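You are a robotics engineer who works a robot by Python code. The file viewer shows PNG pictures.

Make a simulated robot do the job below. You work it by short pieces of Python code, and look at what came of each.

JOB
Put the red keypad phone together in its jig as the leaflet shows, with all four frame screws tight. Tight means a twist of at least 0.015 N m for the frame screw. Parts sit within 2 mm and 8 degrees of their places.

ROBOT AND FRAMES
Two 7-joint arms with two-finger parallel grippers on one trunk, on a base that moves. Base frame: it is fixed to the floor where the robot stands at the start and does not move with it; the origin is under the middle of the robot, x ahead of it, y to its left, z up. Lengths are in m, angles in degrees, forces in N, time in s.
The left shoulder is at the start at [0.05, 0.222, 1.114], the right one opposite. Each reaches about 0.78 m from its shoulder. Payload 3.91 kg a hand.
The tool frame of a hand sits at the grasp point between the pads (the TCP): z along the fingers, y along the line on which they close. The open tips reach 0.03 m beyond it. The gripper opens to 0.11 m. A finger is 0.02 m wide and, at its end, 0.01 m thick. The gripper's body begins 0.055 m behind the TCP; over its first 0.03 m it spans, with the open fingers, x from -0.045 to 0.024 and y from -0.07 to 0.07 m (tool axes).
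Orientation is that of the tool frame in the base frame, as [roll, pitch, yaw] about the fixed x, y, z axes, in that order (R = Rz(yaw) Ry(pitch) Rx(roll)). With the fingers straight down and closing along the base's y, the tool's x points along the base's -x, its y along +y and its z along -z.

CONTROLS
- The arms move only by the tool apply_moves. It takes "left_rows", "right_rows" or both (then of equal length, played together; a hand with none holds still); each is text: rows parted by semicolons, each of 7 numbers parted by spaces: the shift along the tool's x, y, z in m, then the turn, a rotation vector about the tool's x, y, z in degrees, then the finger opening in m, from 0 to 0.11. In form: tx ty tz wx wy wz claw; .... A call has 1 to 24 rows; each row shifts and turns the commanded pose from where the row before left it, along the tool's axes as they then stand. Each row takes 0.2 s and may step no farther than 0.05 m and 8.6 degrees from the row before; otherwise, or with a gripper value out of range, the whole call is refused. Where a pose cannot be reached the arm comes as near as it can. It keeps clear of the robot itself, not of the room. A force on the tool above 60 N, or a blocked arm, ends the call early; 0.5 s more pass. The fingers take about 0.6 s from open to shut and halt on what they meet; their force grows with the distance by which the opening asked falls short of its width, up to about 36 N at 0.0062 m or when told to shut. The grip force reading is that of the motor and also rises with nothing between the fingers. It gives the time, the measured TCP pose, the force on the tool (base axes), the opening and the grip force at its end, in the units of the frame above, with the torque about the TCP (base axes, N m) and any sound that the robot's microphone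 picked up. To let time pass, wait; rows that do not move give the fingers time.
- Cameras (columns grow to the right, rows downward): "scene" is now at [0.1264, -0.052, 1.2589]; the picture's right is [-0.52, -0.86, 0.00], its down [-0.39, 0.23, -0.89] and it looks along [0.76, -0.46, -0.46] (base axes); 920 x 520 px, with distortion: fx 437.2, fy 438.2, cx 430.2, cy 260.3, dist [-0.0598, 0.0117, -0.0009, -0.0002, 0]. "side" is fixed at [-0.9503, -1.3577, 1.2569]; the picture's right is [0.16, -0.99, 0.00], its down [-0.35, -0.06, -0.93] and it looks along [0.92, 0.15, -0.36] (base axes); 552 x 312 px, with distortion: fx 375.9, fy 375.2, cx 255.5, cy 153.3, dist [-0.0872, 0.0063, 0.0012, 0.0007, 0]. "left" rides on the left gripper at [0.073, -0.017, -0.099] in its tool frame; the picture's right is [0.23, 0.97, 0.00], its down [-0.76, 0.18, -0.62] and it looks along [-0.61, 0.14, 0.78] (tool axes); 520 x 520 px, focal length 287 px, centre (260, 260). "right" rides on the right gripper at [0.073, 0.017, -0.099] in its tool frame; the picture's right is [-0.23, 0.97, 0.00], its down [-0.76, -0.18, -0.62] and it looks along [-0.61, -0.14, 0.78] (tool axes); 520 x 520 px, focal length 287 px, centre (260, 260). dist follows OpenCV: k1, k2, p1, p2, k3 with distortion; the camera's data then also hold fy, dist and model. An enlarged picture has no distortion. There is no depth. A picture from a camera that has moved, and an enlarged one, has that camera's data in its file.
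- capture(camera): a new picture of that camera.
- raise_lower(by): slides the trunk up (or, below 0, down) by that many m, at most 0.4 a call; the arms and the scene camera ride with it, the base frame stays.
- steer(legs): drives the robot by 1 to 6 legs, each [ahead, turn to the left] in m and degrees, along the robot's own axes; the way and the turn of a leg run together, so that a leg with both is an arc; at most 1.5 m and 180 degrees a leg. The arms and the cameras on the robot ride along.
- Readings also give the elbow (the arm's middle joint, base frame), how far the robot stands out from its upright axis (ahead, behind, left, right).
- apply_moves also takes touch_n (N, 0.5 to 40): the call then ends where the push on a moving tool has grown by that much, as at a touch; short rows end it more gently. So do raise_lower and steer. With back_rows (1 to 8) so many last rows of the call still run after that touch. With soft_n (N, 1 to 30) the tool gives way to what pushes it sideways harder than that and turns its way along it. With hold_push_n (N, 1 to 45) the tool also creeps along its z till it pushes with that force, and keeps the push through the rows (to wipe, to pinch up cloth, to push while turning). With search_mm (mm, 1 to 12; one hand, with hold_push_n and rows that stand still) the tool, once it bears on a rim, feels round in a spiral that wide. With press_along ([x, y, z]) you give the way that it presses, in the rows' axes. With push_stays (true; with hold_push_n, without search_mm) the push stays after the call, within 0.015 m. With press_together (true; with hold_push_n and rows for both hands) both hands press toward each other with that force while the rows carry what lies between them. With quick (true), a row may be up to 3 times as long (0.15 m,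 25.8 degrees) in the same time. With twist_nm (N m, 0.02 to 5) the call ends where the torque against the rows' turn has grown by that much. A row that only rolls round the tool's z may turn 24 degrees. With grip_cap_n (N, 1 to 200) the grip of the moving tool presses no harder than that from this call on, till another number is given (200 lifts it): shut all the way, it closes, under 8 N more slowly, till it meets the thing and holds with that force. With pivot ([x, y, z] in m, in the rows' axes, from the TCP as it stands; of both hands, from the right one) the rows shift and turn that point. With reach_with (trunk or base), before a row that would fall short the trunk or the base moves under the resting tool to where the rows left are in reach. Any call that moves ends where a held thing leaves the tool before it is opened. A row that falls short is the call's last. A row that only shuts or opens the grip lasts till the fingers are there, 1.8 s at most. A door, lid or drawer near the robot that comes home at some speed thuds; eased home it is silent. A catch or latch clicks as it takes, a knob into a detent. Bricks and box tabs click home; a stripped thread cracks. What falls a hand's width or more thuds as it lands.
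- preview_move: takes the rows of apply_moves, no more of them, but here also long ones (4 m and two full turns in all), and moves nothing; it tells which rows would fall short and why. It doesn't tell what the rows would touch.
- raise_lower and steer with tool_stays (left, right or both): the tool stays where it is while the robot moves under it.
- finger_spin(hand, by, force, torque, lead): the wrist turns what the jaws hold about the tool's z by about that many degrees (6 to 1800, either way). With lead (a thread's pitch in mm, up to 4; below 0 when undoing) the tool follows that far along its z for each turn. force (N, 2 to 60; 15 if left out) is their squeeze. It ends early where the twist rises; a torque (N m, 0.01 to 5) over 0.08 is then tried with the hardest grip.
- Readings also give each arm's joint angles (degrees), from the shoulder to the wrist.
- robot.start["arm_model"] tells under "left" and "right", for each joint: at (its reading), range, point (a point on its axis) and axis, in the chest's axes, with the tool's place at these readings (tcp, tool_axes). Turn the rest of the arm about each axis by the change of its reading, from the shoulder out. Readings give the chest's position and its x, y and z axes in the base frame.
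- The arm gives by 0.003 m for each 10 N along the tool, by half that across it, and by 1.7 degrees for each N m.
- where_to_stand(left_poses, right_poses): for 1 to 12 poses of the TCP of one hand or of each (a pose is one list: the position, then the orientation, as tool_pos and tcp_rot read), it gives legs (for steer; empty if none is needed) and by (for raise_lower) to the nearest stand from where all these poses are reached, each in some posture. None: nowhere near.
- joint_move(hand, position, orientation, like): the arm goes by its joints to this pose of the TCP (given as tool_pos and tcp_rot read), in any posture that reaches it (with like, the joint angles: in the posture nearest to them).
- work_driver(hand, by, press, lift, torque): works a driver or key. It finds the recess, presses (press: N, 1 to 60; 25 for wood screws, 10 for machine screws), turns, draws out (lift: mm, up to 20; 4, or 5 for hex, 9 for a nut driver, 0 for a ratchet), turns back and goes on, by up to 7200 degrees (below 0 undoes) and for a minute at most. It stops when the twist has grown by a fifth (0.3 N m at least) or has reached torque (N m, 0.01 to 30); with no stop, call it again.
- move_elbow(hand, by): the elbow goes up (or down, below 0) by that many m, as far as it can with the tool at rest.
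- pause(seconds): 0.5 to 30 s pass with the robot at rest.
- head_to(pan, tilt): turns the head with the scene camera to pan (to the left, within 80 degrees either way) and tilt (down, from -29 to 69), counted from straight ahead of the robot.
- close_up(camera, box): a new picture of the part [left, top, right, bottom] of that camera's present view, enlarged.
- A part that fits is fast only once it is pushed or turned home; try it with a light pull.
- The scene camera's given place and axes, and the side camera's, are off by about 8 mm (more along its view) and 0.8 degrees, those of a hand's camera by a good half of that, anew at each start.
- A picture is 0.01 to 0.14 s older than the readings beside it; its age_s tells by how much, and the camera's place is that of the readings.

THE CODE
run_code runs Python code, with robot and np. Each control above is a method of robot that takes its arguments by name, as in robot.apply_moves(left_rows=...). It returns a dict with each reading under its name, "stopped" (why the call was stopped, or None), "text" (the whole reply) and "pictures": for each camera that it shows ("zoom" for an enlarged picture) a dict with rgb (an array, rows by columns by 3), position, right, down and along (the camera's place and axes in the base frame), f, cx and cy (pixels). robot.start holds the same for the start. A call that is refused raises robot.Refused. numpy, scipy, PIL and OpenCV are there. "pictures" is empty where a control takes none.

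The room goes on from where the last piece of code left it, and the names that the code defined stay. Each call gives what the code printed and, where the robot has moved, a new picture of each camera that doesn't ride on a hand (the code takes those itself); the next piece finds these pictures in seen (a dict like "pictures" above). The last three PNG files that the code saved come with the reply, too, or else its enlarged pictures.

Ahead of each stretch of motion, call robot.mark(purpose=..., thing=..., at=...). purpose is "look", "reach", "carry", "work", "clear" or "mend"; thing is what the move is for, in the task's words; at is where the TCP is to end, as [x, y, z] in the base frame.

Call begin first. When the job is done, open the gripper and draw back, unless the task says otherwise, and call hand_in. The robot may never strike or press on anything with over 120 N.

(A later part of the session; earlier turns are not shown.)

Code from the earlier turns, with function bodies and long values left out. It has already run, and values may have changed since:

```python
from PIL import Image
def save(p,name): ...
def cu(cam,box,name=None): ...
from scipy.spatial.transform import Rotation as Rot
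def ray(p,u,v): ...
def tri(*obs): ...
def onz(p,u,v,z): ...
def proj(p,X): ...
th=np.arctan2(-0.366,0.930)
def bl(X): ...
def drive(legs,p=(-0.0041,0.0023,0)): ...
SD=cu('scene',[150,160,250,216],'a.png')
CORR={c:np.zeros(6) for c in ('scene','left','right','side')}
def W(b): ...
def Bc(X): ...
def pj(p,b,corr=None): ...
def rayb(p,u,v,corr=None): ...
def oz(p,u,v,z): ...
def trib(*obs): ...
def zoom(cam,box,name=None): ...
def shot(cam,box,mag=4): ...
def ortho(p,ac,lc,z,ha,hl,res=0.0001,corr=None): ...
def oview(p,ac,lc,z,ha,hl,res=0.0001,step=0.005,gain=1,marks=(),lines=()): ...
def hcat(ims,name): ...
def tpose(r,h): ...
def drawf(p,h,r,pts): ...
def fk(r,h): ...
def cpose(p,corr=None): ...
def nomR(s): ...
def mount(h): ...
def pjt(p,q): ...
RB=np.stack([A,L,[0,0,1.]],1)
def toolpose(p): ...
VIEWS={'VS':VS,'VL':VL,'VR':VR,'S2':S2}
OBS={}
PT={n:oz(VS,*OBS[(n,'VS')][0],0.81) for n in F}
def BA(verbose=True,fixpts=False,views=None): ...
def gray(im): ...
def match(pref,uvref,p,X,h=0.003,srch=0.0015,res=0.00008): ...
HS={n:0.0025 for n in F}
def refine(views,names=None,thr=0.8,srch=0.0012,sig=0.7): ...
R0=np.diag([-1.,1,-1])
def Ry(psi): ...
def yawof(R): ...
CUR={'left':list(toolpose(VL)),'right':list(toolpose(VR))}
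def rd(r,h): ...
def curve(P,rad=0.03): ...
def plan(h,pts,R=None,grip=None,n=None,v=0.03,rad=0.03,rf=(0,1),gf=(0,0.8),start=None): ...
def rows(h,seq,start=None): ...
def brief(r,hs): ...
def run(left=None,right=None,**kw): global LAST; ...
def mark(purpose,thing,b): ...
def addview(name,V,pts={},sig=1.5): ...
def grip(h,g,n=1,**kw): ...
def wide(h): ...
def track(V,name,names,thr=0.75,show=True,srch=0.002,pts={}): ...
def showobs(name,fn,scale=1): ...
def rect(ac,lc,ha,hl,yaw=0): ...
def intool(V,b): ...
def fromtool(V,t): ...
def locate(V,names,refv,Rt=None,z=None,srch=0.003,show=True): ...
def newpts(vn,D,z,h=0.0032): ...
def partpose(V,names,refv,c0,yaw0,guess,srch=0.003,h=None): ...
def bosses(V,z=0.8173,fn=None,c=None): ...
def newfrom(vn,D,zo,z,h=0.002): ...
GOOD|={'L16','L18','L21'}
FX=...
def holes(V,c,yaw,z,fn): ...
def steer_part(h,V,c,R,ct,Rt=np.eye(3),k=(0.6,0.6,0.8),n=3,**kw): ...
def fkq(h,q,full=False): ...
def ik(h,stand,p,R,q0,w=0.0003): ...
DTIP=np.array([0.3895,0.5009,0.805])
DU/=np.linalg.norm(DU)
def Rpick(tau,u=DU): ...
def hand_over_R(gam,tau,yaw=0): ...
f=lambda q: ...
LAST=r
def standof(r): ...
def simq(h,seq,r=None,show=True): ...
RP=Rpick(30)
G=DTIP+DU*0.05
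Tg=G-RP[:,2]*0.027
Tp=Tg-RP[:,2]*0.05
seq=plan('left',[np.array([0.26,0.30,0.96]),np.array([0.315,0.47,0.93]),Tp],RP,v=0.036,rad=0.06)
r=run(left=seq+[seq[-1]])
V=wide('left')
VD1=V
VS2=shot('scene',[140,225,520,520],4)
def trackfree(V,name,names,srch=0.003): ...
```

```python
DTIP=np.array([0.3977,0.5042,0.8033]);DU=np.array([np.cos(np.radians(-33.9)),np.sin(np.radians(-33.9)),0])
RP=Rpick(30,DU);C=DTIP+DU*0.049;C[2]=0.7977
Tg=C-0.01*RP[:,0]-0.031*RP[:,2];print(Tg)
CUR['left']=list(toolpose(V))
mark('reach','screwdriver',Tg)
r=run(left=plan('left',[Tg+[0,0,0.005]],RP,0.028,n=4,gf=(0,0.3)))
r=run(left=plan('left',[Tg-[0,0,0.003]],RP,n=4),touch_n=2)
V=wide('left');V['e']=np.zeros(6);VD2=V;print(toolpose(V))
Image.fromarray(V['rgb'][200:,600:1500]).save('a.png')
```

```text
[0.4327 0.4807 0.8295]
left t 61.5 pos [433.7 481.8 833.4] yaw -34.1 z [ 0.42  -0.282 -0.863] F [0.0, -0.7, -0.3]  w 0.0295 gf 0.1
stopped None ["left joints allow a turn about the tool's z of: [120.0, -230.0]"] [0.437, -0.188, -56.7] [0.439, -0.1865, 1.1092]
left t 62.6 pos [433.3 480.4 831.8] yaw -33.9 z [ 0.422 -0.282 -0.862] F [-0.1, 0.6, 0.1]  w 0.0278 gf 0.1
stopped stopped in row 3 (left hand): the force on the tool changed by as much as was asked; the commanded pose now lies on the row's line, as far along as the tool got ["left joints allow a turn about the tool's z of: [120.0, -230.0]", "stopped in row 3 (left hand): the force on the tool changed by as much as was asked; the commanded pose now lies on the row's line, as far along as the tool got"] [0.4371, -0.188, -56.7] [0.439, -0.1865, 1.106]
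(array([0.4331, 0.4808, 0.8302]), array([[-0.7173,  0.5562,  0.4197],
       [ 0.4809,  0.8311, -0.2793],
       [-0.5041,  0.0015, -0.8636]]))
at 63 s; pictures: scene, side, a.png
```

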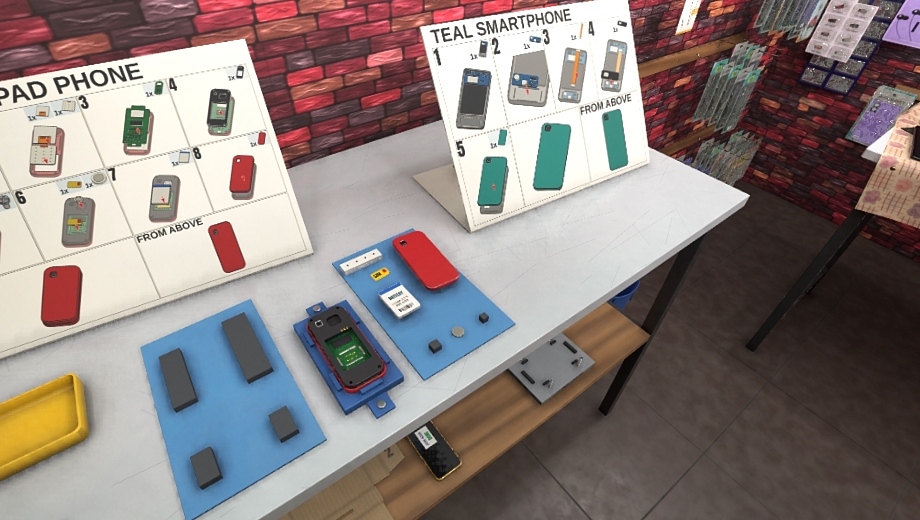

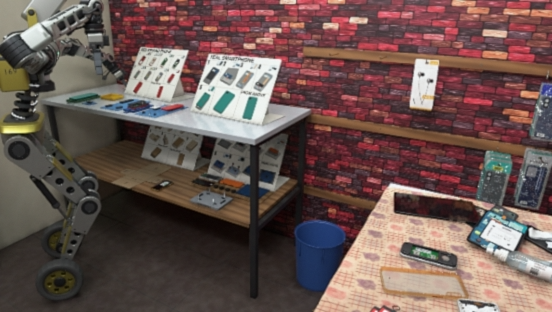

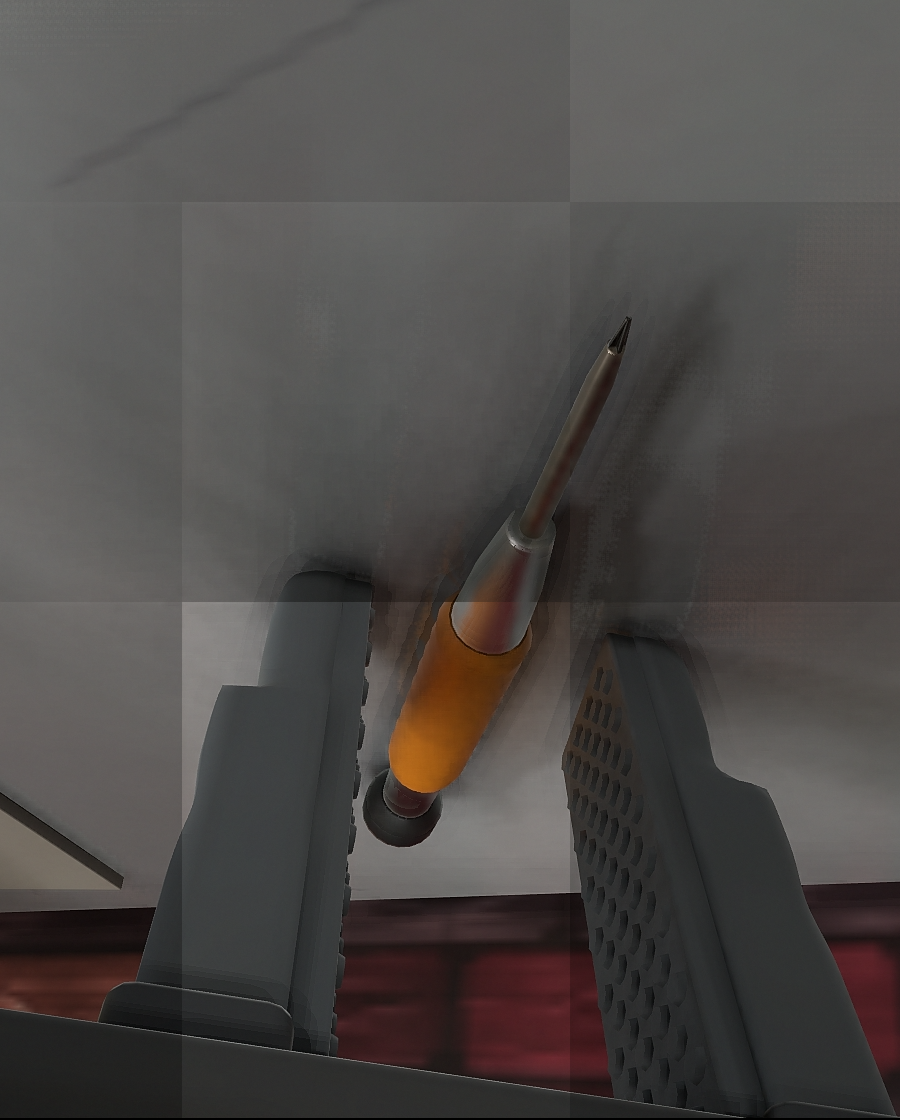

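```python
q,Q=toolpose(V);zc=(q+0.01*Q[:,0]+0.031*Q[:,2])[2];print(zc)
for n,a in (('tip',(1229,517)),('cone',(1132,730)),('h0',(1090,822)),('cap',(1002,1010))):
    X=oz(V,*a,zc+0.0055);print(n,(X*1000).round(1),(intool(V,X)*1000).round(1),(trib((V,*a),(VD1,*dict(tip=(1202,506),cone=(1143,657),h0=(1113,735),cap=(1043,902))[n]))[0]*1000).round(1))
CUR['left']=[q,Q];PICK=[q.copy(),Q.copy()]
r=grip('left',0.0,grip_cap_n=25)
V=wide('left');V['e']=np.zeros(6);VD3=V
Image.fromarray(V['rgb'][400:1200,750:1400]).save('a.png')
```

```text
0.7983653571724463
tip [396.7 504.7 803.9] [50.9 -0.5  0.8] [397.5 504.3 803.2]
cone [420.2 488.8 803.9] [26.4 -0.6 15.1] [424.4 487.1 800.4]
h0 [435.1 478.7 803.9] [10.9 -0.7 24.1] [444.8 474.5 797. ]
cap [483.5 445.5 803.9] [-39.8  -1.4  53.7] [487.4 443.6 802. ]
left t 63.9 pos [432.8 481.4 831. ] yaw -33.9 z [ 0.422 -0.282 -0.862] F [0.1, 0.0, 0.1] [-0.03, -0.16, 0.27] w 0.0102 gf 20.5
stopped None ["left joints allow a turn about the tool's z of: [120.0, -230.0]"] [0.4371, -0.188, -56.7] [0.4391, -0.1864, 1.106]
at 64 s; pictures: scene, side, a.png
```

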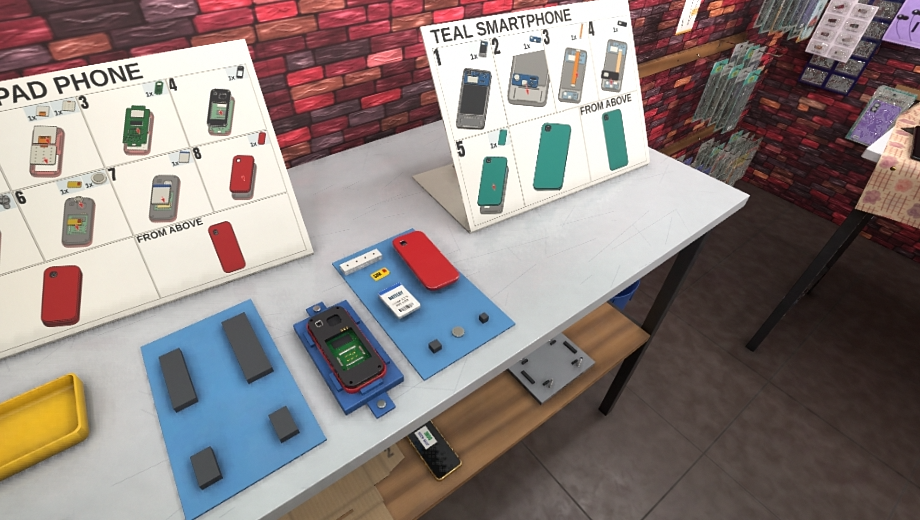

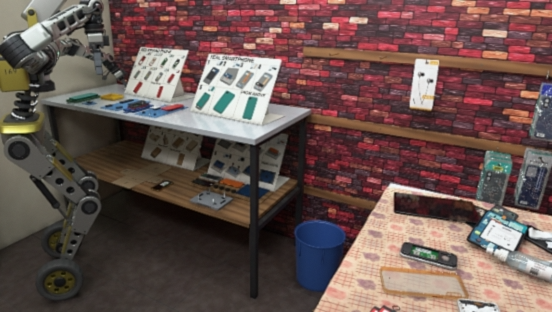

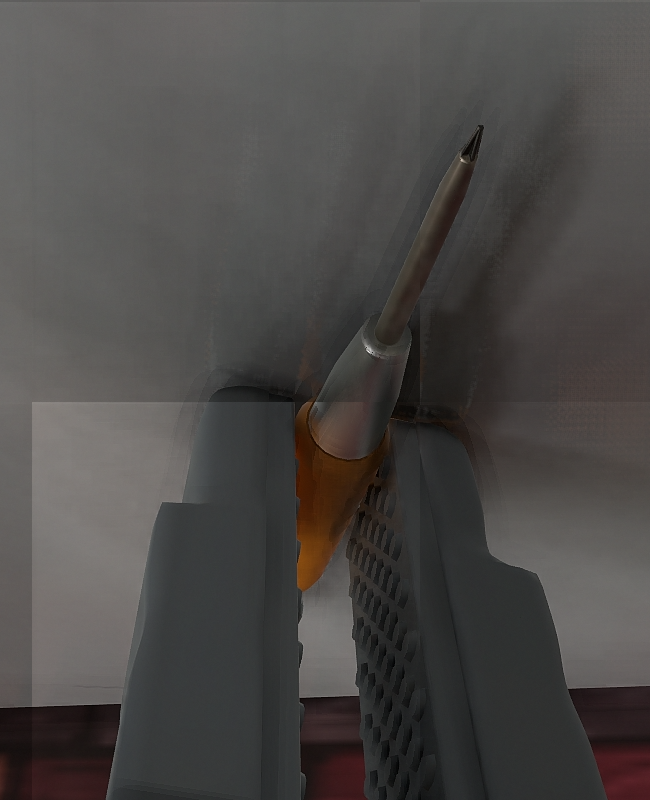

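```python
u,RLh,RRh=hand_over_R(35,30)
TL=np.array([0.09,0.09,0.96])
p0=CUR['left'][0]
seq=plan('left',[p0+[-0.008,0.005,0.045],np.array([0.29,0.48,0.93]),np.array([0.21,0.30,0.97]),TL],RLh,v=0.038,rad=0.06,rf=(0.4,1))
print(len(seq),robot.preview_move(left_rows=rows('left',seq))['text'])
o=simq('left',seq)
q=o[-1][0]
for hd in(-25,-15,-5,0):
    q,e,P=ik('left',(-.328,.174,1.11,hd),TL,RLh,q);print(hd,round(e,4),q.round(0),P[3].round(3))
```

```text
21 every row is in reach
0.0 [  95.   76. -127.   44.  139.  -47.  -49.] elbow [0.078 0.508 1.102] wrist [0.351 0.536 1.011]
0.0 [ 108.   86. -124.   58.  117.  -51.  -36.] elbow [0.043 0.546 1.106] wrist [0.325 0.538 1.045]
0.0 [ 112.  100. -114.   78.   99.  -58.  -24.] elbow [-0.01   0.584  1.086] wrist [0.274 0.536 1.068]
0.0 [ 111.  111. -105.   96.   90.  -65.  -14.] elbow [-0.058  0.604  1.07 ] wrist [0.217 0.519 1.092]
0.0 [ 110.  113. -103.  111.   86.  -68.   -1.] elbow [-0.069  0.608  1.068] wrist [0.179 0.466 1.109]
0.0 [ 112.  113. -104.  119.   91.  -63.   -4.] elbow [-0.07   0.607  1.063] wrist [0.154 0.432 1.111]
0.0 [ 114.  112. -108.  126.   94.  -55.   -6.] elbow [-0.062  0.605  1.062] wrist [0.133 0.396 1.103]
0.0 [ 114.  108. -114.  132.   96.  -44.  -10.] elbow [-0.045  0.599  1.068] wrist [0.115 0.36  1.085]
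0.0 [ 113.  101. -120.  134.   96.  -32.  -13.] elbow [-0.015  0.586  1.081] wrist [0.103 0.323 1.067]
0.0 [ 111.   92. -124.  135.   96.  -21.  -16.] elbow [0.021 0.564 1.097] wrist [0.095 0.289 1.052]
0.0 [ 109.   84. -125.  134.   97.  -12.  -19.] elbow [0.05  0.54  1.109] wrist [0.09  0.262 1.04 ]
0.0 [ 109.   84. -125.  134.   97.  -12.  -19.] elbow [0.05  0.54  1.109] wrist [0.09  0.262 1.04 ]
-25 0.0 [  99.   66. -115.  126.  108.  -10.  -27.] [0.048 0.536 1.122]
-15 0.0 [  91.   51. -105.  117.  116.  -15.  -35.] [0.029 0.536 1.107]
-5 0.0 [ 85.  37. -98. 108. 121. -21. -42.] [0.002 0.533 1.087]
0 0.0 [ 83.  30. -95. 102. 123. -24. -45.] [-0.013  0.529  1.078]
at 64 s; pictures: scene, side
```

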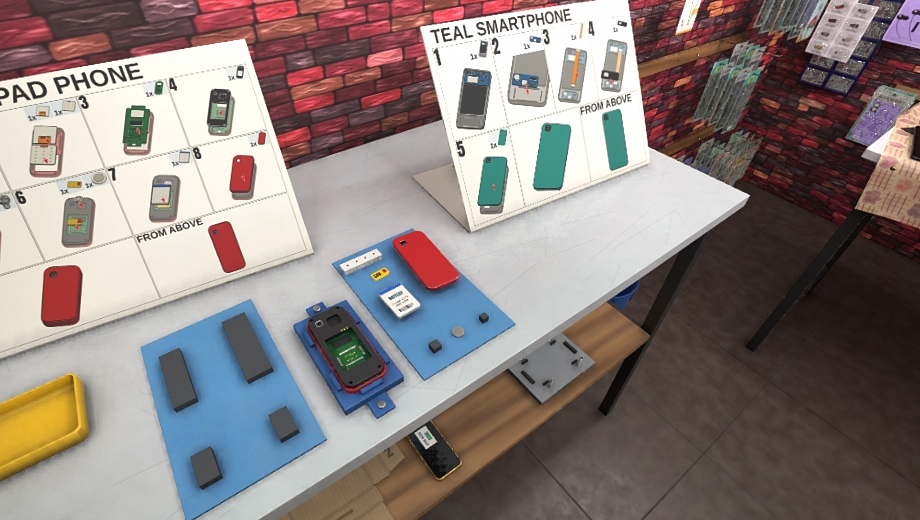

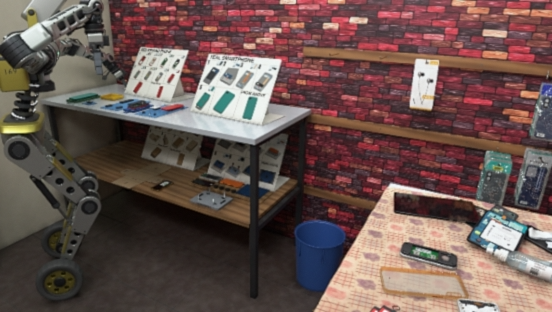

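```python
mark('carry','screwdriver',TL)
r=run(left=seq);print(r['left_joint angles'],Bc(np.array(r['left_elbow'])))
if not r['stopped']:
    r=robot.steer(legs=[[0,35]],tool_stays='left');brief(r,['left','right']);LAST=r
    print(standof(r),r['left_joint angles'],Bc(np.array(r['left_elbow'])),r['right_joint angles'])
V=wide('left');V['e']=np.zeros(6);VD4=V
Image.fromarray(V['rgb'][::2,::2]).save('a.png')
```

```text
left t 68.8 pos [ 88.4  88.5 959.8] yaw -90.2 z [-0.003 -0.904 -0.427] F [0.2, 0.4, -0.7]  w 0.0102 gf 21.2
stopped None ["left joints allow a turn about the tool's z of: [150.0, -200.0]"] [0.4371, -0.188, -56.7] [0.4384, -0.1858, 1.1097]
[103.3, 84.4, -120.0, 134.2, 96.1, -13.0, -18.5] [0.0486 0.538  1.11  ]
left t 74.9 pos [ 89.3  89.8 959.4] yaw -90.0 z [-0.001 -0.906 -0.424] F [-0.2, 0.0, -0.5]  w 0.0102 gf 20.7
right t 74.9 pos [ -72.2 -216.  1093.5] yaw -0.2 z [-0.002  0.    -1.   ] F [0.7, -0.4, -0.3]  w 0.1103 gf 0.1
stopped None [] [0.4387, -0.186, -21.8] [0.4388, -0.1856, 1.1097]
(np.float64(-0.32749578119319955), np.float64(0.17352208303456929), np.float64(1.1097), np.float64(-0.3179616736922526)) [83.8, 30.9, -95.5, 103.2, 122.4, -23.9, -44.2] [-0.0121  0.5294  1.0792] [40.4, 101.0, -7.3, 122.3, 116.8, -112.8, 32.9]
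at 75 s; pictures: scene, side, a.png
```

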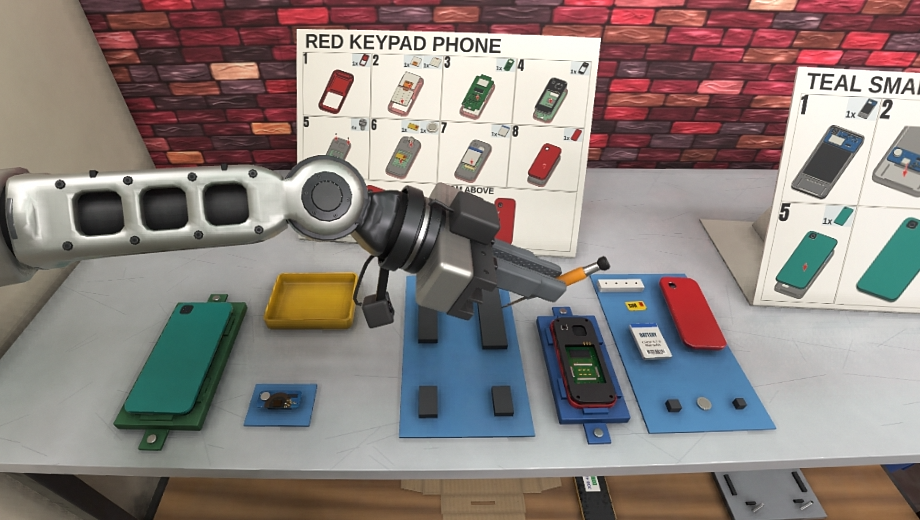

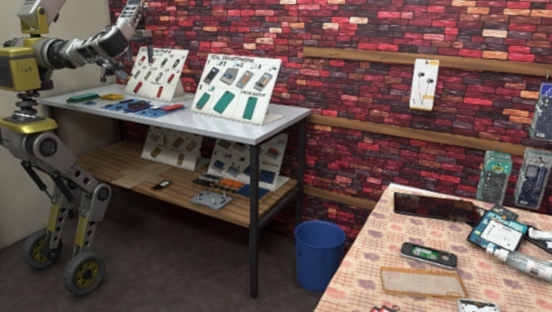

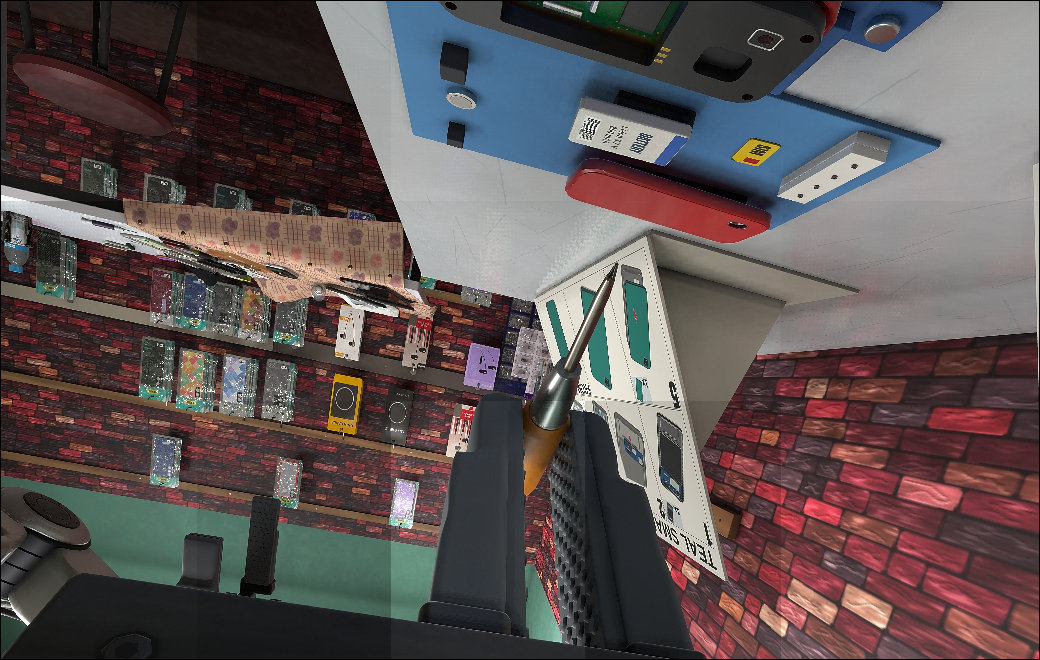

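```python
VS3=shot('scene',[390,230,790,450],5)
SN=['s1','s2','s3','s4']
trackfree(VS3,'VS3',FX+SN)
trackfree(VD4,'L30',FX+SN,srch=0.004)
GOOD|={'VS2','VS3'}
for v in ['L23','L25','L26','L27','L28']:
    for k in [k for k in OBS if k[1]==v]:del OBS[k]
    VIEWS.pop(v)
BA()
ZD=zoom('scene',[485,245,625,324],'a.png');ZD['e']=VS3['e']
print(toolpose(VD4))
for n in FX+SN:print(n,(PT[n]*1000).round(1),end='; ')
```

```text
VS3 20 rms 1.26 [('tFR', np.float64(3.3))] e [-0.06 -0.06  0.06] [0.6 0.2 0.4]
FG [0.01   0.0005]
['mL_fr', 'mR_fl', 'battxt', 'batbar', 'simred', 'simtxt', 'jBL', 'jBR', 'tBL', 'tBR', 'tFL', 'tFR', 'mL_bl', 'mL_fl', 'mR_fr', 'mR_br', 's1', 's2', 's3', 's4']
L30 6 rms 3.20 [('tBR', np.float64(6.1)), ('mR_bl', np.float64(4.8))] e [-0.03 -0.05  0.02] [ 0.6 -0.5 -0.7]
FG [0.01   0.0005]
['battxt', 'batbar', 'simred', 'simtxt', 'tBR', 'mR_bl']
VS 41 rms 0.47 [] e [-0.    0.01  0.01] [-0.5  0.6 -0.3]
VL 42 rms 0.68 [('flex', np.float64(3.3))] e [-0.03  0.01 -0.06] [0.7 0.8 1. ]
VR 11 rms 0.57 [] e [ 0.01 -0.03  0.01] [-0.3 -0.1 -0.1]
S2 34 rms 0.53 [] e [ 0.01 -0.   -0.04] [-0.  -0.7 -0.2]
L1 10 rms 0.75 [] e [ 0.01 -0.02 -0.02] [-0.5 -0.2 -0.5]
L2 7 rms 0.33 [] e [-0.   -0.01  0.04] [0.8 0.4 0.1]
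L4 7 rms 0.30 [] e [-0.04 -0.03  0.01] [-0.5  0.9 -1. ]
L8 7 rms 0.32 [] e [ 0.01  0.02 -0.06] [-0.3  0.7 -0.1]
L9 7 rms 0.36 [] e [-0.   -0.02  0.06] [-0.9 -1.1 -0.1]
L11 6 rms 0.88 [] e [ 0.02 -0.    0.01] [ 0.1 -0.   0.2]
L14 14 rms 0.27 [] e [0.   0.04 0.  ] [ 0.8 -0.2  1.2]
L16 8 rms 0.27 [] e [ 0.02 -0.03  0.03] [-0.7  0.3  0.1]
L18 7 rms 0.30 [] e [ 0.04  0.   -0.  ] [-0.1 -0.4 -0.6]
L21 11 rms 0.39 [] e [ 0.    0.02 -0.02] [0.9 0.6 0.7]
L22 16 rms 0.63 [] e [0.04 0.04 0.03] [ 0.7 -0.6 -0. ]
L24 8 rms 0.34 [] e [ 0.01  0.06 -0.1 ] [ 0.3 -0.  -0.9]
L29 7 rms 0.34 [] e [ 0.   -0.04  0.05] [-0.7 -0.8  0.1]
VS2 21 rms 0.49 [] e [ 0.01  0.02 -0.02] [-0.2 -0.5  0.6]
VS3 20 rms 0.90 [] e [-0.04 -0.04  0.05] [ 0.4  0.4 -0.1]
L30 6 rms 2.59 [('tBR', np.float64(4.2)), ('mR_bl', np.float64(4.6))] e [-0.04 -0.03  0.02] [ 0.3 -0.3 -0.2]
scene [-0.94 -0.2  -0.08] [-6.3 -9.1  2. ]
left [0.41 0.05 0.26] [-4.3 -0.1  2.4]
right [ 0.21 -0.32 -0.23] [ 6.1 -1.3 -2.5]
FG [0.01   0.0007]
(array([0.0881, 0.0888, 0.9606]), array([[-0.0019,  1.    , -0.0014],
       [ 0.4244, -0.0004, -0.9055],
       [-0.9055, -0.0023, -0.4244]]))
mL_fr [ 13.3  70.7 800.6]; mR_fl [ 13.1 -49.1 800.6]; battxt [128.1 -84.7 816.3]; batbar [103.4 -85.2 816.4]; simred [ 188.5 -102.4  802.9]; simtxt [186.6 -90.1 802.8]; jBL [164.3  42.3 809.9]; jBR [164.3 -30.9 810. ]; tBL [186.8  17.8 801.9]; tBR [186.6  -6.1 802.1]; tFL [  2.6  17.8 801.9]; tFR [  2.6  -6.2 801.9]; mL_bl [247.1 210.5 800.6]; mL_br [246.9  71.1 800.6]; mR_bl [247.8 -49.  800.5]; mL_fl [ 12.9 210.5 800.6]; mR_fr [  13.4 -189.4  800.6]; mR_br [ 247.8 -188.9  800.6]; s1 [219.8 -61.8 811. ]; s2 [219.8 -75.8 811. ]; s3 [219.8 -89.9 811. ]; s4 [ 219.9 -103.9  811. ];
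at 75 s; pictures: a.png
```

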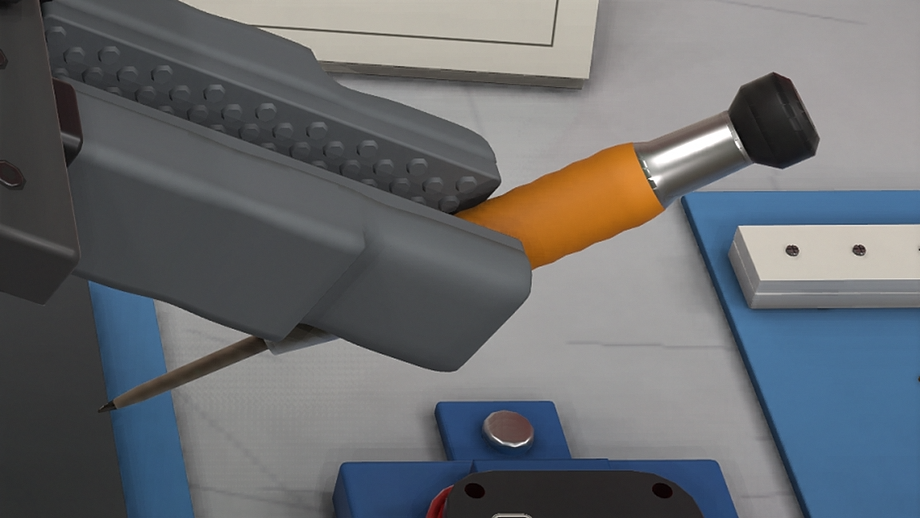

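```python
qL,QL=toolpose(VD4)
def onplane(p,u,v,o0,n):
    o,d=rayb(p,u,v);return o+d*((o0-o)@n)/(d@n)
Xt,e=trib((ZD,98,412),(VD4,1231,525));print('tip',Xt,e,intool(VD4,Xt))
P={}
for n,uv in dict(tip=(98,412),or_end=(650,176),neck=(742,136),cap=(797,113)).items():
    P[n]=onplane(ZD,*uv,qL,QL[:,1]);print(n,(P[n]*1000).round(1),(intool(VD4,P[n])*1000).round(1),round(np.linalg.norm(P[n]-P['tip'])*1000,1))
U=P['cap']-P['tip'];U/=np.linalg.norm(U);print(U,np.degrees(np.arcsin(U[2])))
far=qL+QL@np.array([-0.01,0,0.031]);print('far corner s',(far-P['tip'])@U)
o,d=rayb(ZD,650,176);print('mm/px',np.linalg.norm(P['or_end']-o)/ZD['f']*1000)
CUR['right']=list(rd(LAST,'right'));CUR['left']=[qL,QL]
x=np.array([-1.,0,0]);x-=U*(x@U);x/=np.linalg.norm(x);RRh=np.stack([x,np.cross(-U,x),-U],1)
TR=P['tip']+U*(0.069+0.031);TRp=TR+U*0.052
seq=plan('right',[TRp+U*0.07,TRp],RRh,0.03,v=0.035,rad=0.05,rf=(0,0.85),gf=(0.1,0.6))
print(len(seq),robot.preview_move(right_rows=rows('right',seq+plan('right',[TR],start=seq[-1][:2])))['text'])
o=simq('right',seq)
```

```text
tip [0.0876 0.1103 0.9145] [0.25, 0.25] [ 0.0508 -0.0004  0.0001]
tip [ 88.  110.1 913.7] [51.6 -0.   0.6] 0.0
or_end [ 88.1  39.2 962.5] [-22.7  -0.   44.1] 86.1
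neck [ 88.1  28.5 970. ] [-34.1   0.   50.6] 99.2
cap [ 88.1  22.2 974.3] [-40.6  -0.   54.5] 106.8
[ 0.0009 -0.8233  0.5676] 34.58406302770008
far corner s 0.06846527390357716
mm/px 0.14630589966056629
13 every row is in reach
0.0 [  37.  100.   -4.  121.  118. -111.   34.] elbow [-0.293 -0.343  1.16 ] wrist [-0.062 -0.217  1.28 ]
0.0 [  19.  102.    6.  118.  124. -100.   32.] elbow [-0.283 -0.339  1.179] wrist [-0.034 -0.221  1.267]
0.0 [  1. 107.  14. 113. 133. -86.  27.] elbow [-0.263 -0.332  1.202] wrist [ 0.002 -0.225  1.243]
0.0 [-17. 111.  22. 107. 144. -74.  18.] elbow [-0.23  -0.324  1.215] wrist [ 0.042 -0.225  1.21 ]
0.0 [-33. 115.  29. 102. 157. -66.   8.] elbow [-0.192 -0.315  1.213] wrist [ 0.077 -0.218  1.167]
0.0 [-49. 115.  41. 103. 161. -59.   5.] elbow [-0.168 -0.315  1.187] wrist [ 0.088 -0.197  1.125]
0.0 [-53. 117.  43. 105. 161. -53.   5.] elbow [-0.153 -0.309  1.185] wrist [ 0.088 -0.171  1.108]
0.0 [-53. 117.  43. 105. 161. -53.   5.] elbow [-0.153 -0.309  1.185] wrist [ 0.088 -0.171  1.108]
at 75 s; pictures: scene, side
```

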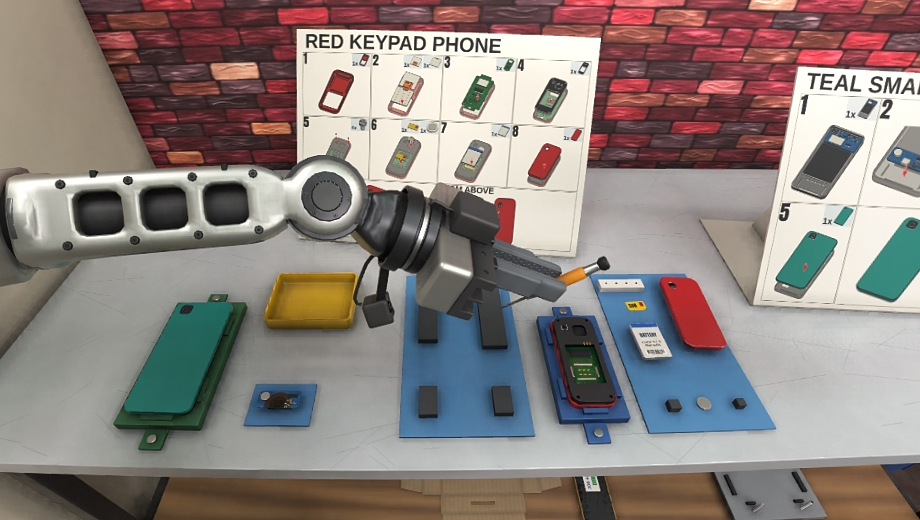

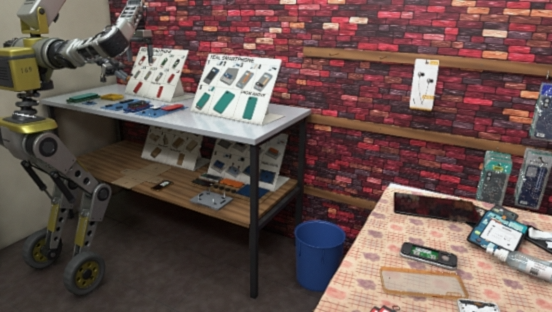

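```python
S=standof(LAST)
work=[((0.22,-0.062,0.915),R0),((0.22,-0.104,0.915),R0),((0.146,0.023,0.925),R0),((0.043,0.023,0.925),R0),((0.043,-0.012,0.925),R0)]
for seed in ([-53,117,43,105,161,-53,5],[90,40,-80,105,110,-60,40],[110,30,-110,105,110,-60,40],[70,70,-60,110,120,-60,20]):
    q,e,Pj=ik('right',S,TR,RRh,np.array(seed,float));print('seed',seed,round(e,4),q.round(0),Pj[3].round(2))
    cur=[TR,RRh]
    for p,R in work:
        for pp,RR,g in plan('right',[np.array(p)],R,start=cur,n=6):q,e,Pj=ik('right',S,pp,RR,q)
        cur=[np.array(p),R];print('   ',p,round(e,4),q.round(0),Pj[3].round(2))
```

```text
seed [-53, 117, 43, 105, 161, -53, 5] 0.0 [-61. 122.  47. 108. 161. -44.   5.] [-0.12 -0.29  1.18]
    (0.22, -0.062, 0.915) 0.0296 [-63. 144.  46.  83. 116. -63.  33.] [-0.05 -0.21  1.21]
    (0.22, -0.104, 0.915) 0.0166 [-63. 144.  43.  77. 120. -64.  26.] [-0.05 -0.21  1.21]
    (0.146, 0.023, 0.925) 0.0249 [-63. 144.  56. 100. 109. -65.  54.] [-0.05 -0.21  1.21]
    (0.043, 0.023, 0.925) 0.0 [-60. 141.  56. 120. 104. -67.  71.] [-0.06 -0.22  1.22]
    (0.043, -0.012, 0.925) 0.0 [-58. 135.  54. 121. 103. -69.  66.] [-0.09 -0.25  1.22]
seed [90, 40, -80, 105, 110, -60, 40] 0.0 [ 75.  64. -78. 108. 130. -57.  28.] [-0.14 -0.31  1.08]
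    (0.22, -0.062, 0.915) 0.0 [ 93.  36. -97.  71.  94. -86.  35.] [-0.03 -0.21  1.12]
    (0.22, -0.104, 0.915) 0.0 [ 93.  40. -97.  70.  94. -86.  29.] [-0.04 -0.23  1.12]
    (0.146, 0.023, 0.925) 0.0 [ 95.  36. -96.  93.  94. -86.  57.] [-0.03 -0.21  1.13]
    (0.043, 0.023, 0.925) 0.0 [ 97.  45. -97. 119.  93. -86.  74.] [-0.06 -0.25  1.13]
    (0.043, -0.012, 0.925) 0.0 [ 97.  52. -97. 121.  93. -86.  68.] [-0.08 -0.27  1.13]
seed [110, 30, -110, 105, 110, -60, 40] 0.0 [  94.   64. -101.  108.  140.  -51.   21.] [-0.13 -0.31  1.12]
    (0.22, -0.062, 0.915) 0.0 [ 106.   33. -119.   71.  110.  -76.   32.] [-0.03 -0.2   1.17]
    (0.22, -0.104, 0.915) 0.0 [ 106.   37. -120.   70.  109.  -76.   27.] [-0.04 -0.22  1.17]
    (0.146, 0.023, 0.925) 0.0 [ 111.   31. -119.   93.  108.  -73.   54.] [-0.03 -0.19  1.2 ]
    (0.043, 0.023, 0.925) 0.0 [ 117.   40. -121.  119.  103.  -70.   71.] [-0.06 -0.23  1.21]
    (0.043, -0.012, 0.925) 0.0 [ 119.   47. -123.  121.  102.  -71.   66.] [-0.08 -0.26  1.2 ]
seed [70, 70, -60, 110, 120, -60, 20] 0.0 [ 66.  63. -66. 108. 125. -60.  32.] [-0.14 -0.31  1.05]
    (0.22, -0.062, 0.915) 0.0 [ 88.  36. -87.  71.  88. -91.  35.] [-0.03 -0.21  1.1 ]
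    (0.22, -0.104, 0.915) 0.0 [ 87.  40. -87.  70.  88. -91.  29.] [-0.04 -0.23  1.1 ]
    (0.146, 0.023, 0.925) 0.0 [ 88.  36. -86.  93.  89. -93.  57.] [-0.03 -0.21  1.1 ]
    (0.043, 0.023, 0.925) 0.0 [ 87.  45. -86. 119.  89. -93.  74.] [-0.06 -0.25  1.1 ]
    (0.043, -0.012, 0.925) 0.0 [ 87.  52. -86. 121.  90. -93.  68.] [-0.08 -0.27  1.1 ]
at 75 s; pictures: none, as the robot has not moved
```

```python
TRa=TRp+U*0.02
q1,e,Pj=ik('right',S,TRa,RRh,np.array([90,70,-90,110,135,-60,20.]));print(q1.round(1),e)
q0=np.array(LAST['right_joint angles'])
for t in np.linspace(0,1,9):
    p,R,Pj=fkq('right',q0+(q1-q0)*t,True);print((p+S[:3]).round(3),R[:,2].round(2),(Pj[3]+S[:3]).round(2))
print(P['cap'],TRa)
```

```text
[ 90.5  71.3 -88.9 103.9 140.8 -64.9  21.1] 9.921850198601124e-07
[-0.069 -0.213  1.093] [-0. -0. -1.] [-0.3  -0.34  1.16]
[-0.05  -0.194  1.074] [-0.    0.18 -0.98] [-0.29 -0.34  1.15]
[-0.03  -0.172  1.06 ] [-0.    0.35 -0.94] [-0.27 -0.35  1.13]
[-0.01  -0.147  1.049] [-0.01  0.49 -0.87] [-0.26 -0.35  1.12]
[ 0.01  -0.121  1.041] [-0.02  0.61 -0.79] [-0.24 -0.34  1.11]
[ 0.03  -0.096  1.034] [-0.03  0.69 -0.72] [-0.22 -0.34  1.1 ]
[ 0.05  -0.071  1.027] [-0.03  0.76 -0.65] [-0.2  -0.34  1.1 ]
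[ 0.07  -0.048  1.02 ] [-0.02  0.8  -0.6 ] [-0.18 -0.33  1.1 ]
[ 0.089 -0.029  1.011] [-0.01  0.82 -0.57] [-0.16 -0.32  1.11]
[0.0881 0.0222 0.9743] [ 0.0882 -0.0315  1.0113]
at 75 s; pictures: none, as the robot has not moved
```

```python
def basepose(p,R):return [float(x) for x in W(np.array(p))],[float(x) for x in Rot.from_matrix(RB@R).as_euler('xyz',degrees=True)]
mark('reach','screwdriver',TR)
pp,oo=basepose(TRa,RRh)
r=robot.joint_move(hand='right',position=pp,orientation=oo,like=[float(x) for x in q1]);LAST=r;brief(r,['left','right']);print(r['right_joint angles'],r['chest position'])
CUR['right']=[TRa.copy(),RRh.copy()]
V=wide('right');V['e']=np.zeros(6);VR1=V
Image.fromarray(V['rgb'][::2,::2]).save('a.png')
zoom('scene',[480,170,760,330],'b.png');print(toolpose(V))
```

```text
left t 77.7 pos [ 89.7  90.  959.7] yaw -90.0 z [-0.    -0.905 -0.426] F [0.6, 0.5, -0.5]  w 0.0102 gf 20.7
right t 77.7 pos [  88.   -31.3 1011.7] yaw -0.1 z [ 0.002  0.822 -0.569] F [-0.3, 0.2, -0.2]  w 0.1103 gf 0.0
stopped None [] [0.4387, -0.186, -21.8] [0.4388, -0.1856, 1.1153]
[83.9, 70.9, -81.5, 103.9, 138.2, -65.8, 22.5] [0.4388, -0.1856, 1.1153]
(array([ 0.0881, -0.0312,  1.0106]), array([[-1.    ,  0.0038,  0.0005],
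       [ 0.0026,  0.5679,  0.8231],
       [ 0.0028,  0.8231, -0.5679]]))
at 78 s; pictures: scene, side, a.png, b.png
```

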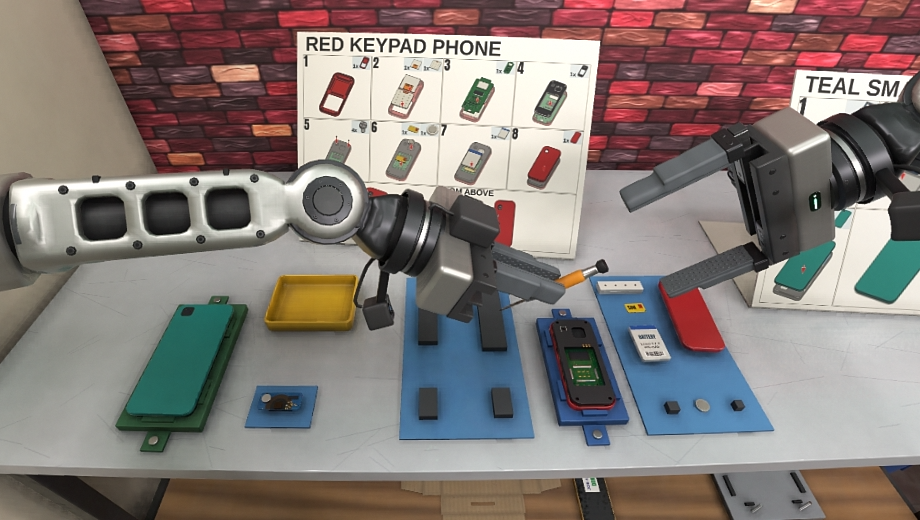

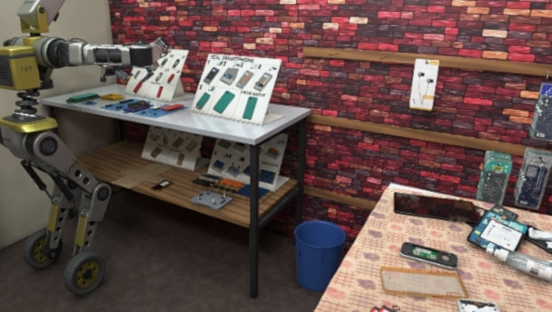

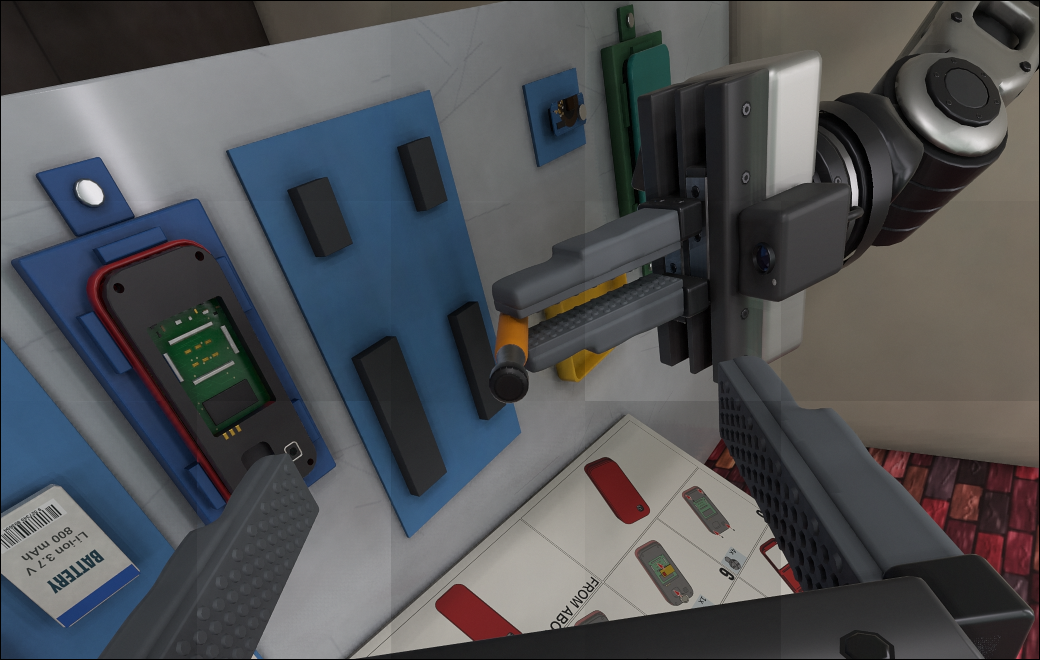

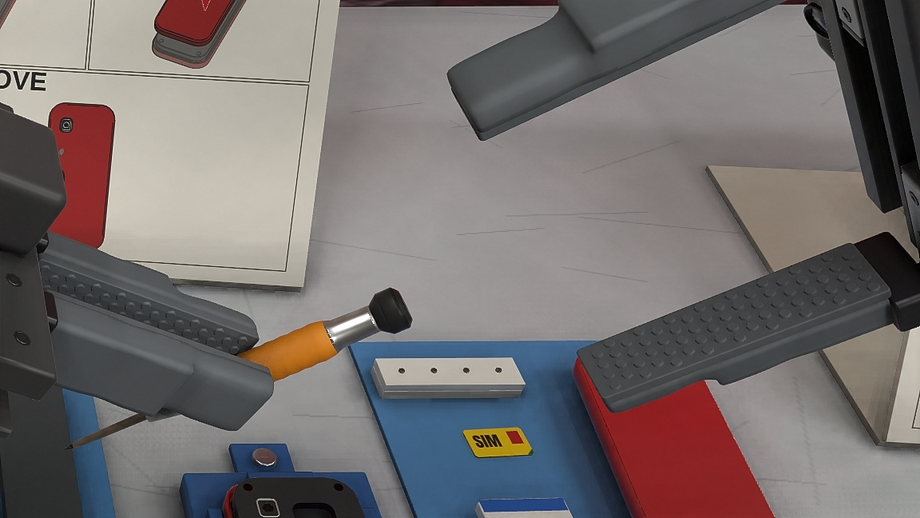

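```python
trackfree(VR1,'R1',FX+SN,srch=0.004)
VS4=shot('scene',[390,230,790,450],5);trackfree(VS4,'VS4',FX+SN)
VL5=wide('left');trackfree(VL5,'L31',FX+SN,srch=0.004)
for v in('L30','L31'):
    for n in('tBR','mR_bl'):OBS.pop((n,v),None)
BA(False)
for c in CORR:print(c,np.degrees(CORR[c][:3]).round(2),(CORR[c][3:]*1000).round(1))
for v in('R1','VS4','L31'):print(v,np.degrees(VIEWS[v]['e'][:3]).round(2),(VIEWS[v]['e'][3:]*1000).round(1))
ZD=zoom('scene',[485,245,625,324],'a.png');ZD['e']=VS4['e']
ZR=zoom('right',[212,130,299,217],'b.png');ZR['e']=VR1['e']
ZL=zoom('left',[250,120,337,207],'c.png');ZL['e']=VL5['e']
print(toolpose(VR1),toolpose(VL5))
```

```text
R1 10 rms 2.27 [('tBL', np.float64(5.9))] e [-0.06 -0.15 -0.01] [-0.3  0.4 -0.8]
FG [0.01   0.0007]
['mL_fr', 'battxt', 'jBL', 'tBL', 'tFL', 'tFR', 'mL_bl', 'mL_br', 'mL_fl', 'batbar']
VS4 19 rms 0.90 [] e [-0.05 -0.04  0.05] [0.4 0.5 0.1]
FG [0.01   0.0007]
['mL_fr', 'mR_fl', 'battxt', 'batbar', 'simred', 'simtxt', 'jBL', 'jBR', 'tBL', 'tBR', 'tFL', 'tFR', 'mL_bl', 'mL_fl', 'mR_fr', 's1', 's2', 's3', 's4']
L31 8 rms 2.85 [('tBR', np.float64(4.0)), ('mR_bl', np.float64(5.6))] e [-0.03 -0.    0.1 ] [0.6 0.2 0.3]
FG [0.01   0.0007]
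['battxt', 'batbar', 'simred', 'simtxt', 'tBR', 'mR_bl', 'mR_fr', 's2']
scene [-1.02 -0.2  -0.07] [-6.5 -9.4  2.1]
left [0.52 0.1  0.28] [-4.4  0.1  2.7]
right [ 0.17 -0.48 -0.27] [ 6.6 -1.4 -2.4]
side [0. 0. 0.] [0. 0. 0.]
R1 [-0.02 -0.06 -0.01] [-0.5  0.5 -0.6]
VS4 [-0.04 -0.02  0.04] [0.2 0.4 0.2]
L31 [0.01 0.02 0.04] [0.7 0.2 0.5]
(array([ 0.088 , -0.0323,  1.0105]), array([[-1.    ,  0.0043,  0.0007],
       [ 0.003 ,  0.5687,  0.8225],
       [ 0.0032,  0.8225, -0.5687]])) (array([0.0894, 0.0882, 0.9608]), array([[-0.0028,  1.    , -0.001 ],
       [ 0.4286,  0.0003, -0.9035],
       [-0.9035, -0.0029, -0.4286]]))
at 78 s; pictures: a.png, b.png, c.png
```

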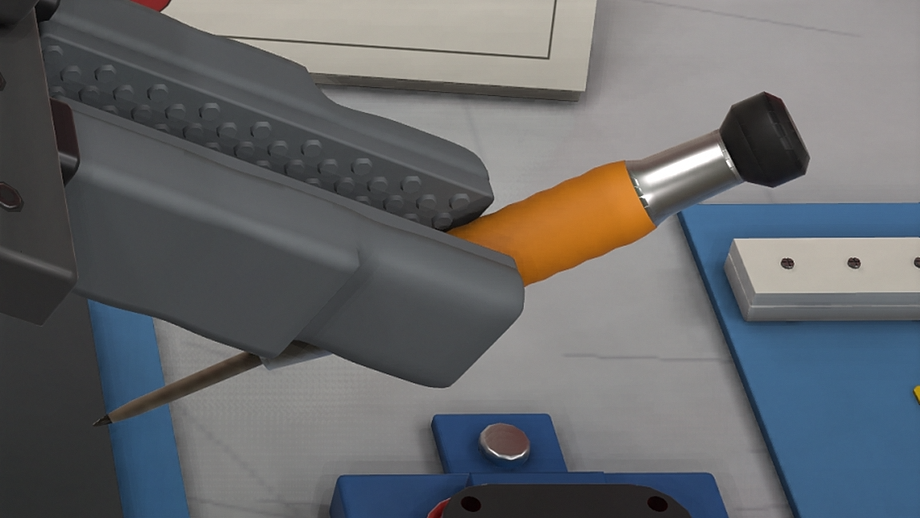

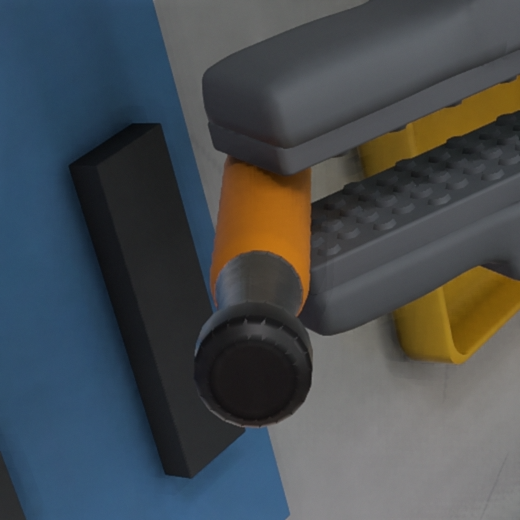

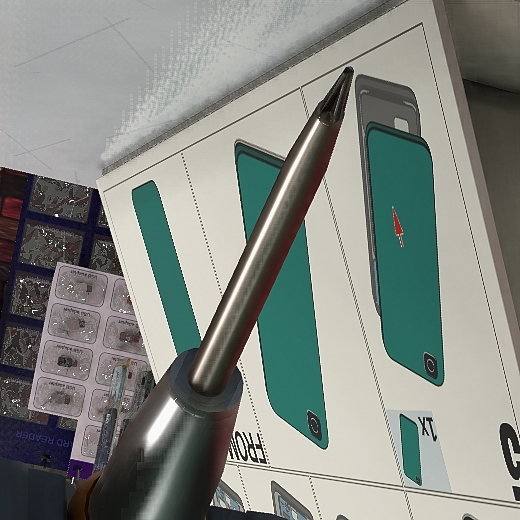

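```python
Xc,e=trib((ZD,788,133),(ZR,253,380));print('cap',Xc*1000,e,intool(VL5,Xc)*1000,intool(VR1,Xc)*1000)
Xo,e=trib((ZD,640,193),(ZR,260,295));print('or',Xo*1000,e,intool(VL5,Xo)*1000,intool(VR1,Xo)*1000)
Xt,e=trib((ZD,93,426),(ZL,350,68));print('tip',Xt*1000,e,intool(VL5,Xt)*1000,intool(VR1,Xt)*1000)
U=Xc-Xt;Ld=np.linalg.norm(U);U/=Ld;print(Ld,U,(Xo-Xt)@U)
qL,QL=toolpose(VL5);far=qL+QL@np.array([-0.01,0,0.031]);print('far corner s',(far-Xt)@U)
```

```text
cap [ 89.0452  22.3882 973.9046] [0.23, 0.23] [-40.0305  -0.3975  53.8769] [-1.0421  0.9846 65.7686]
or [ 88.8099  39.8506 962.4552] [0.02, 0.02] [-22.2007  -0.5937  43.0077] [-0.79    1.4972 86.6433]
tip [ 88.4965 110.8603 914.8979] [0.72, 0.72] [51.2036 -0.7452 -0.7639] [ -0.4115   2.7624 172.0975]
0.10634570675132102 [ 0.0052 -0.8319  0.5549] 0.08546420606976662
far corner s 0.06882955069434951
at 78 s; pictures: none, as the robot has not moved
```

```python
U=np.array([0.003,-0.828,0.5605]);U/=np.linalg.norm(U)
x=np.array([-1.,0,0]);x-=U*(x@U);x/=np.linalg.norm(x);RRh=np.stack([x,np.cross(-U,x),-U],1)
Xm=(Xc+Xo)/2;sm=((Xc-Xt)@U+(Xo-Xt)@U)/2
TR=Xm+U*(0.1025-sm);print(TR)
CUR['right']=list(toolpose(VR1))
seq=plan('right',[TR],RRh,0.026,n=6,gf=(0,0.45));seq+=[seq[-1]]
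r=run(right=seq)
VR2=wide('right');trackfree(VR2,'R2',FX+SN,srch=0.003)
VS5=shot('scene',[390,230,790,450],5);trackfree(VS5,'VS5',FX+SN)
ZD=zoom('scene',[485,230,655,326],'a.png');ZD['e']=VS5['e']
ZR=zoom('right',[195,170,325,300],'b.png');ZR['e']=VR2['e']
ZL=zoom('left',[200,170,330,300],'c.png');ZL['e']=VL5['e']
print(toolpose(VR2))
```

```text
[0.0889 0.0257 0.9719]
right t 79.6 pos [ 88.9  26.9 972.2] yaw 0.4 z [-0.003  0.827 -0.562] F [-0.2, 0.1, -0.6]  w 0.0259 gf 0.1
stopped None ["right joints allow a turn about the tool's z of: [170.0, -210.0]"] [0.4387, -0.186, -21.8] [0.4387, -0.1856, 1.1155]
R2 5 rms 0.72 [] e [-0.05 -0.05  0.01] [-0.7  0.3 -0.2]
FG [0.01   0.0006]
['mL_fr', 'jBL', 'tBL', 'mL_fl', 'tBR']
VS5 17 rms 2.47 [('mR_bl', np.float64(9.8))] e [-0.   -0.01  0.04] [ 0.1  0.5 -0. ]
FG [0.01   0.0006]
['mL_fr', 'mR_fl', 'battxt', 'batbar', 'simred', 'simtxt', 'jBL', 'jBR', 'tBL', 'tBR', 'tFL', 'tFR', 'mL_bl', 'mR_bl', 'mL_fl', 'mR_fr', 's4']
(array([0.0888, 0.0263, 0.972 ]), array([[-1.    , -0.002 , -0.0063],
       [-0.0064,  0.5621,  0.8271],
       [ 0.0019,  0.8271, -0.5621]]))
at 80 s; pictures: scene, side, a.png, b.png, c.png
```

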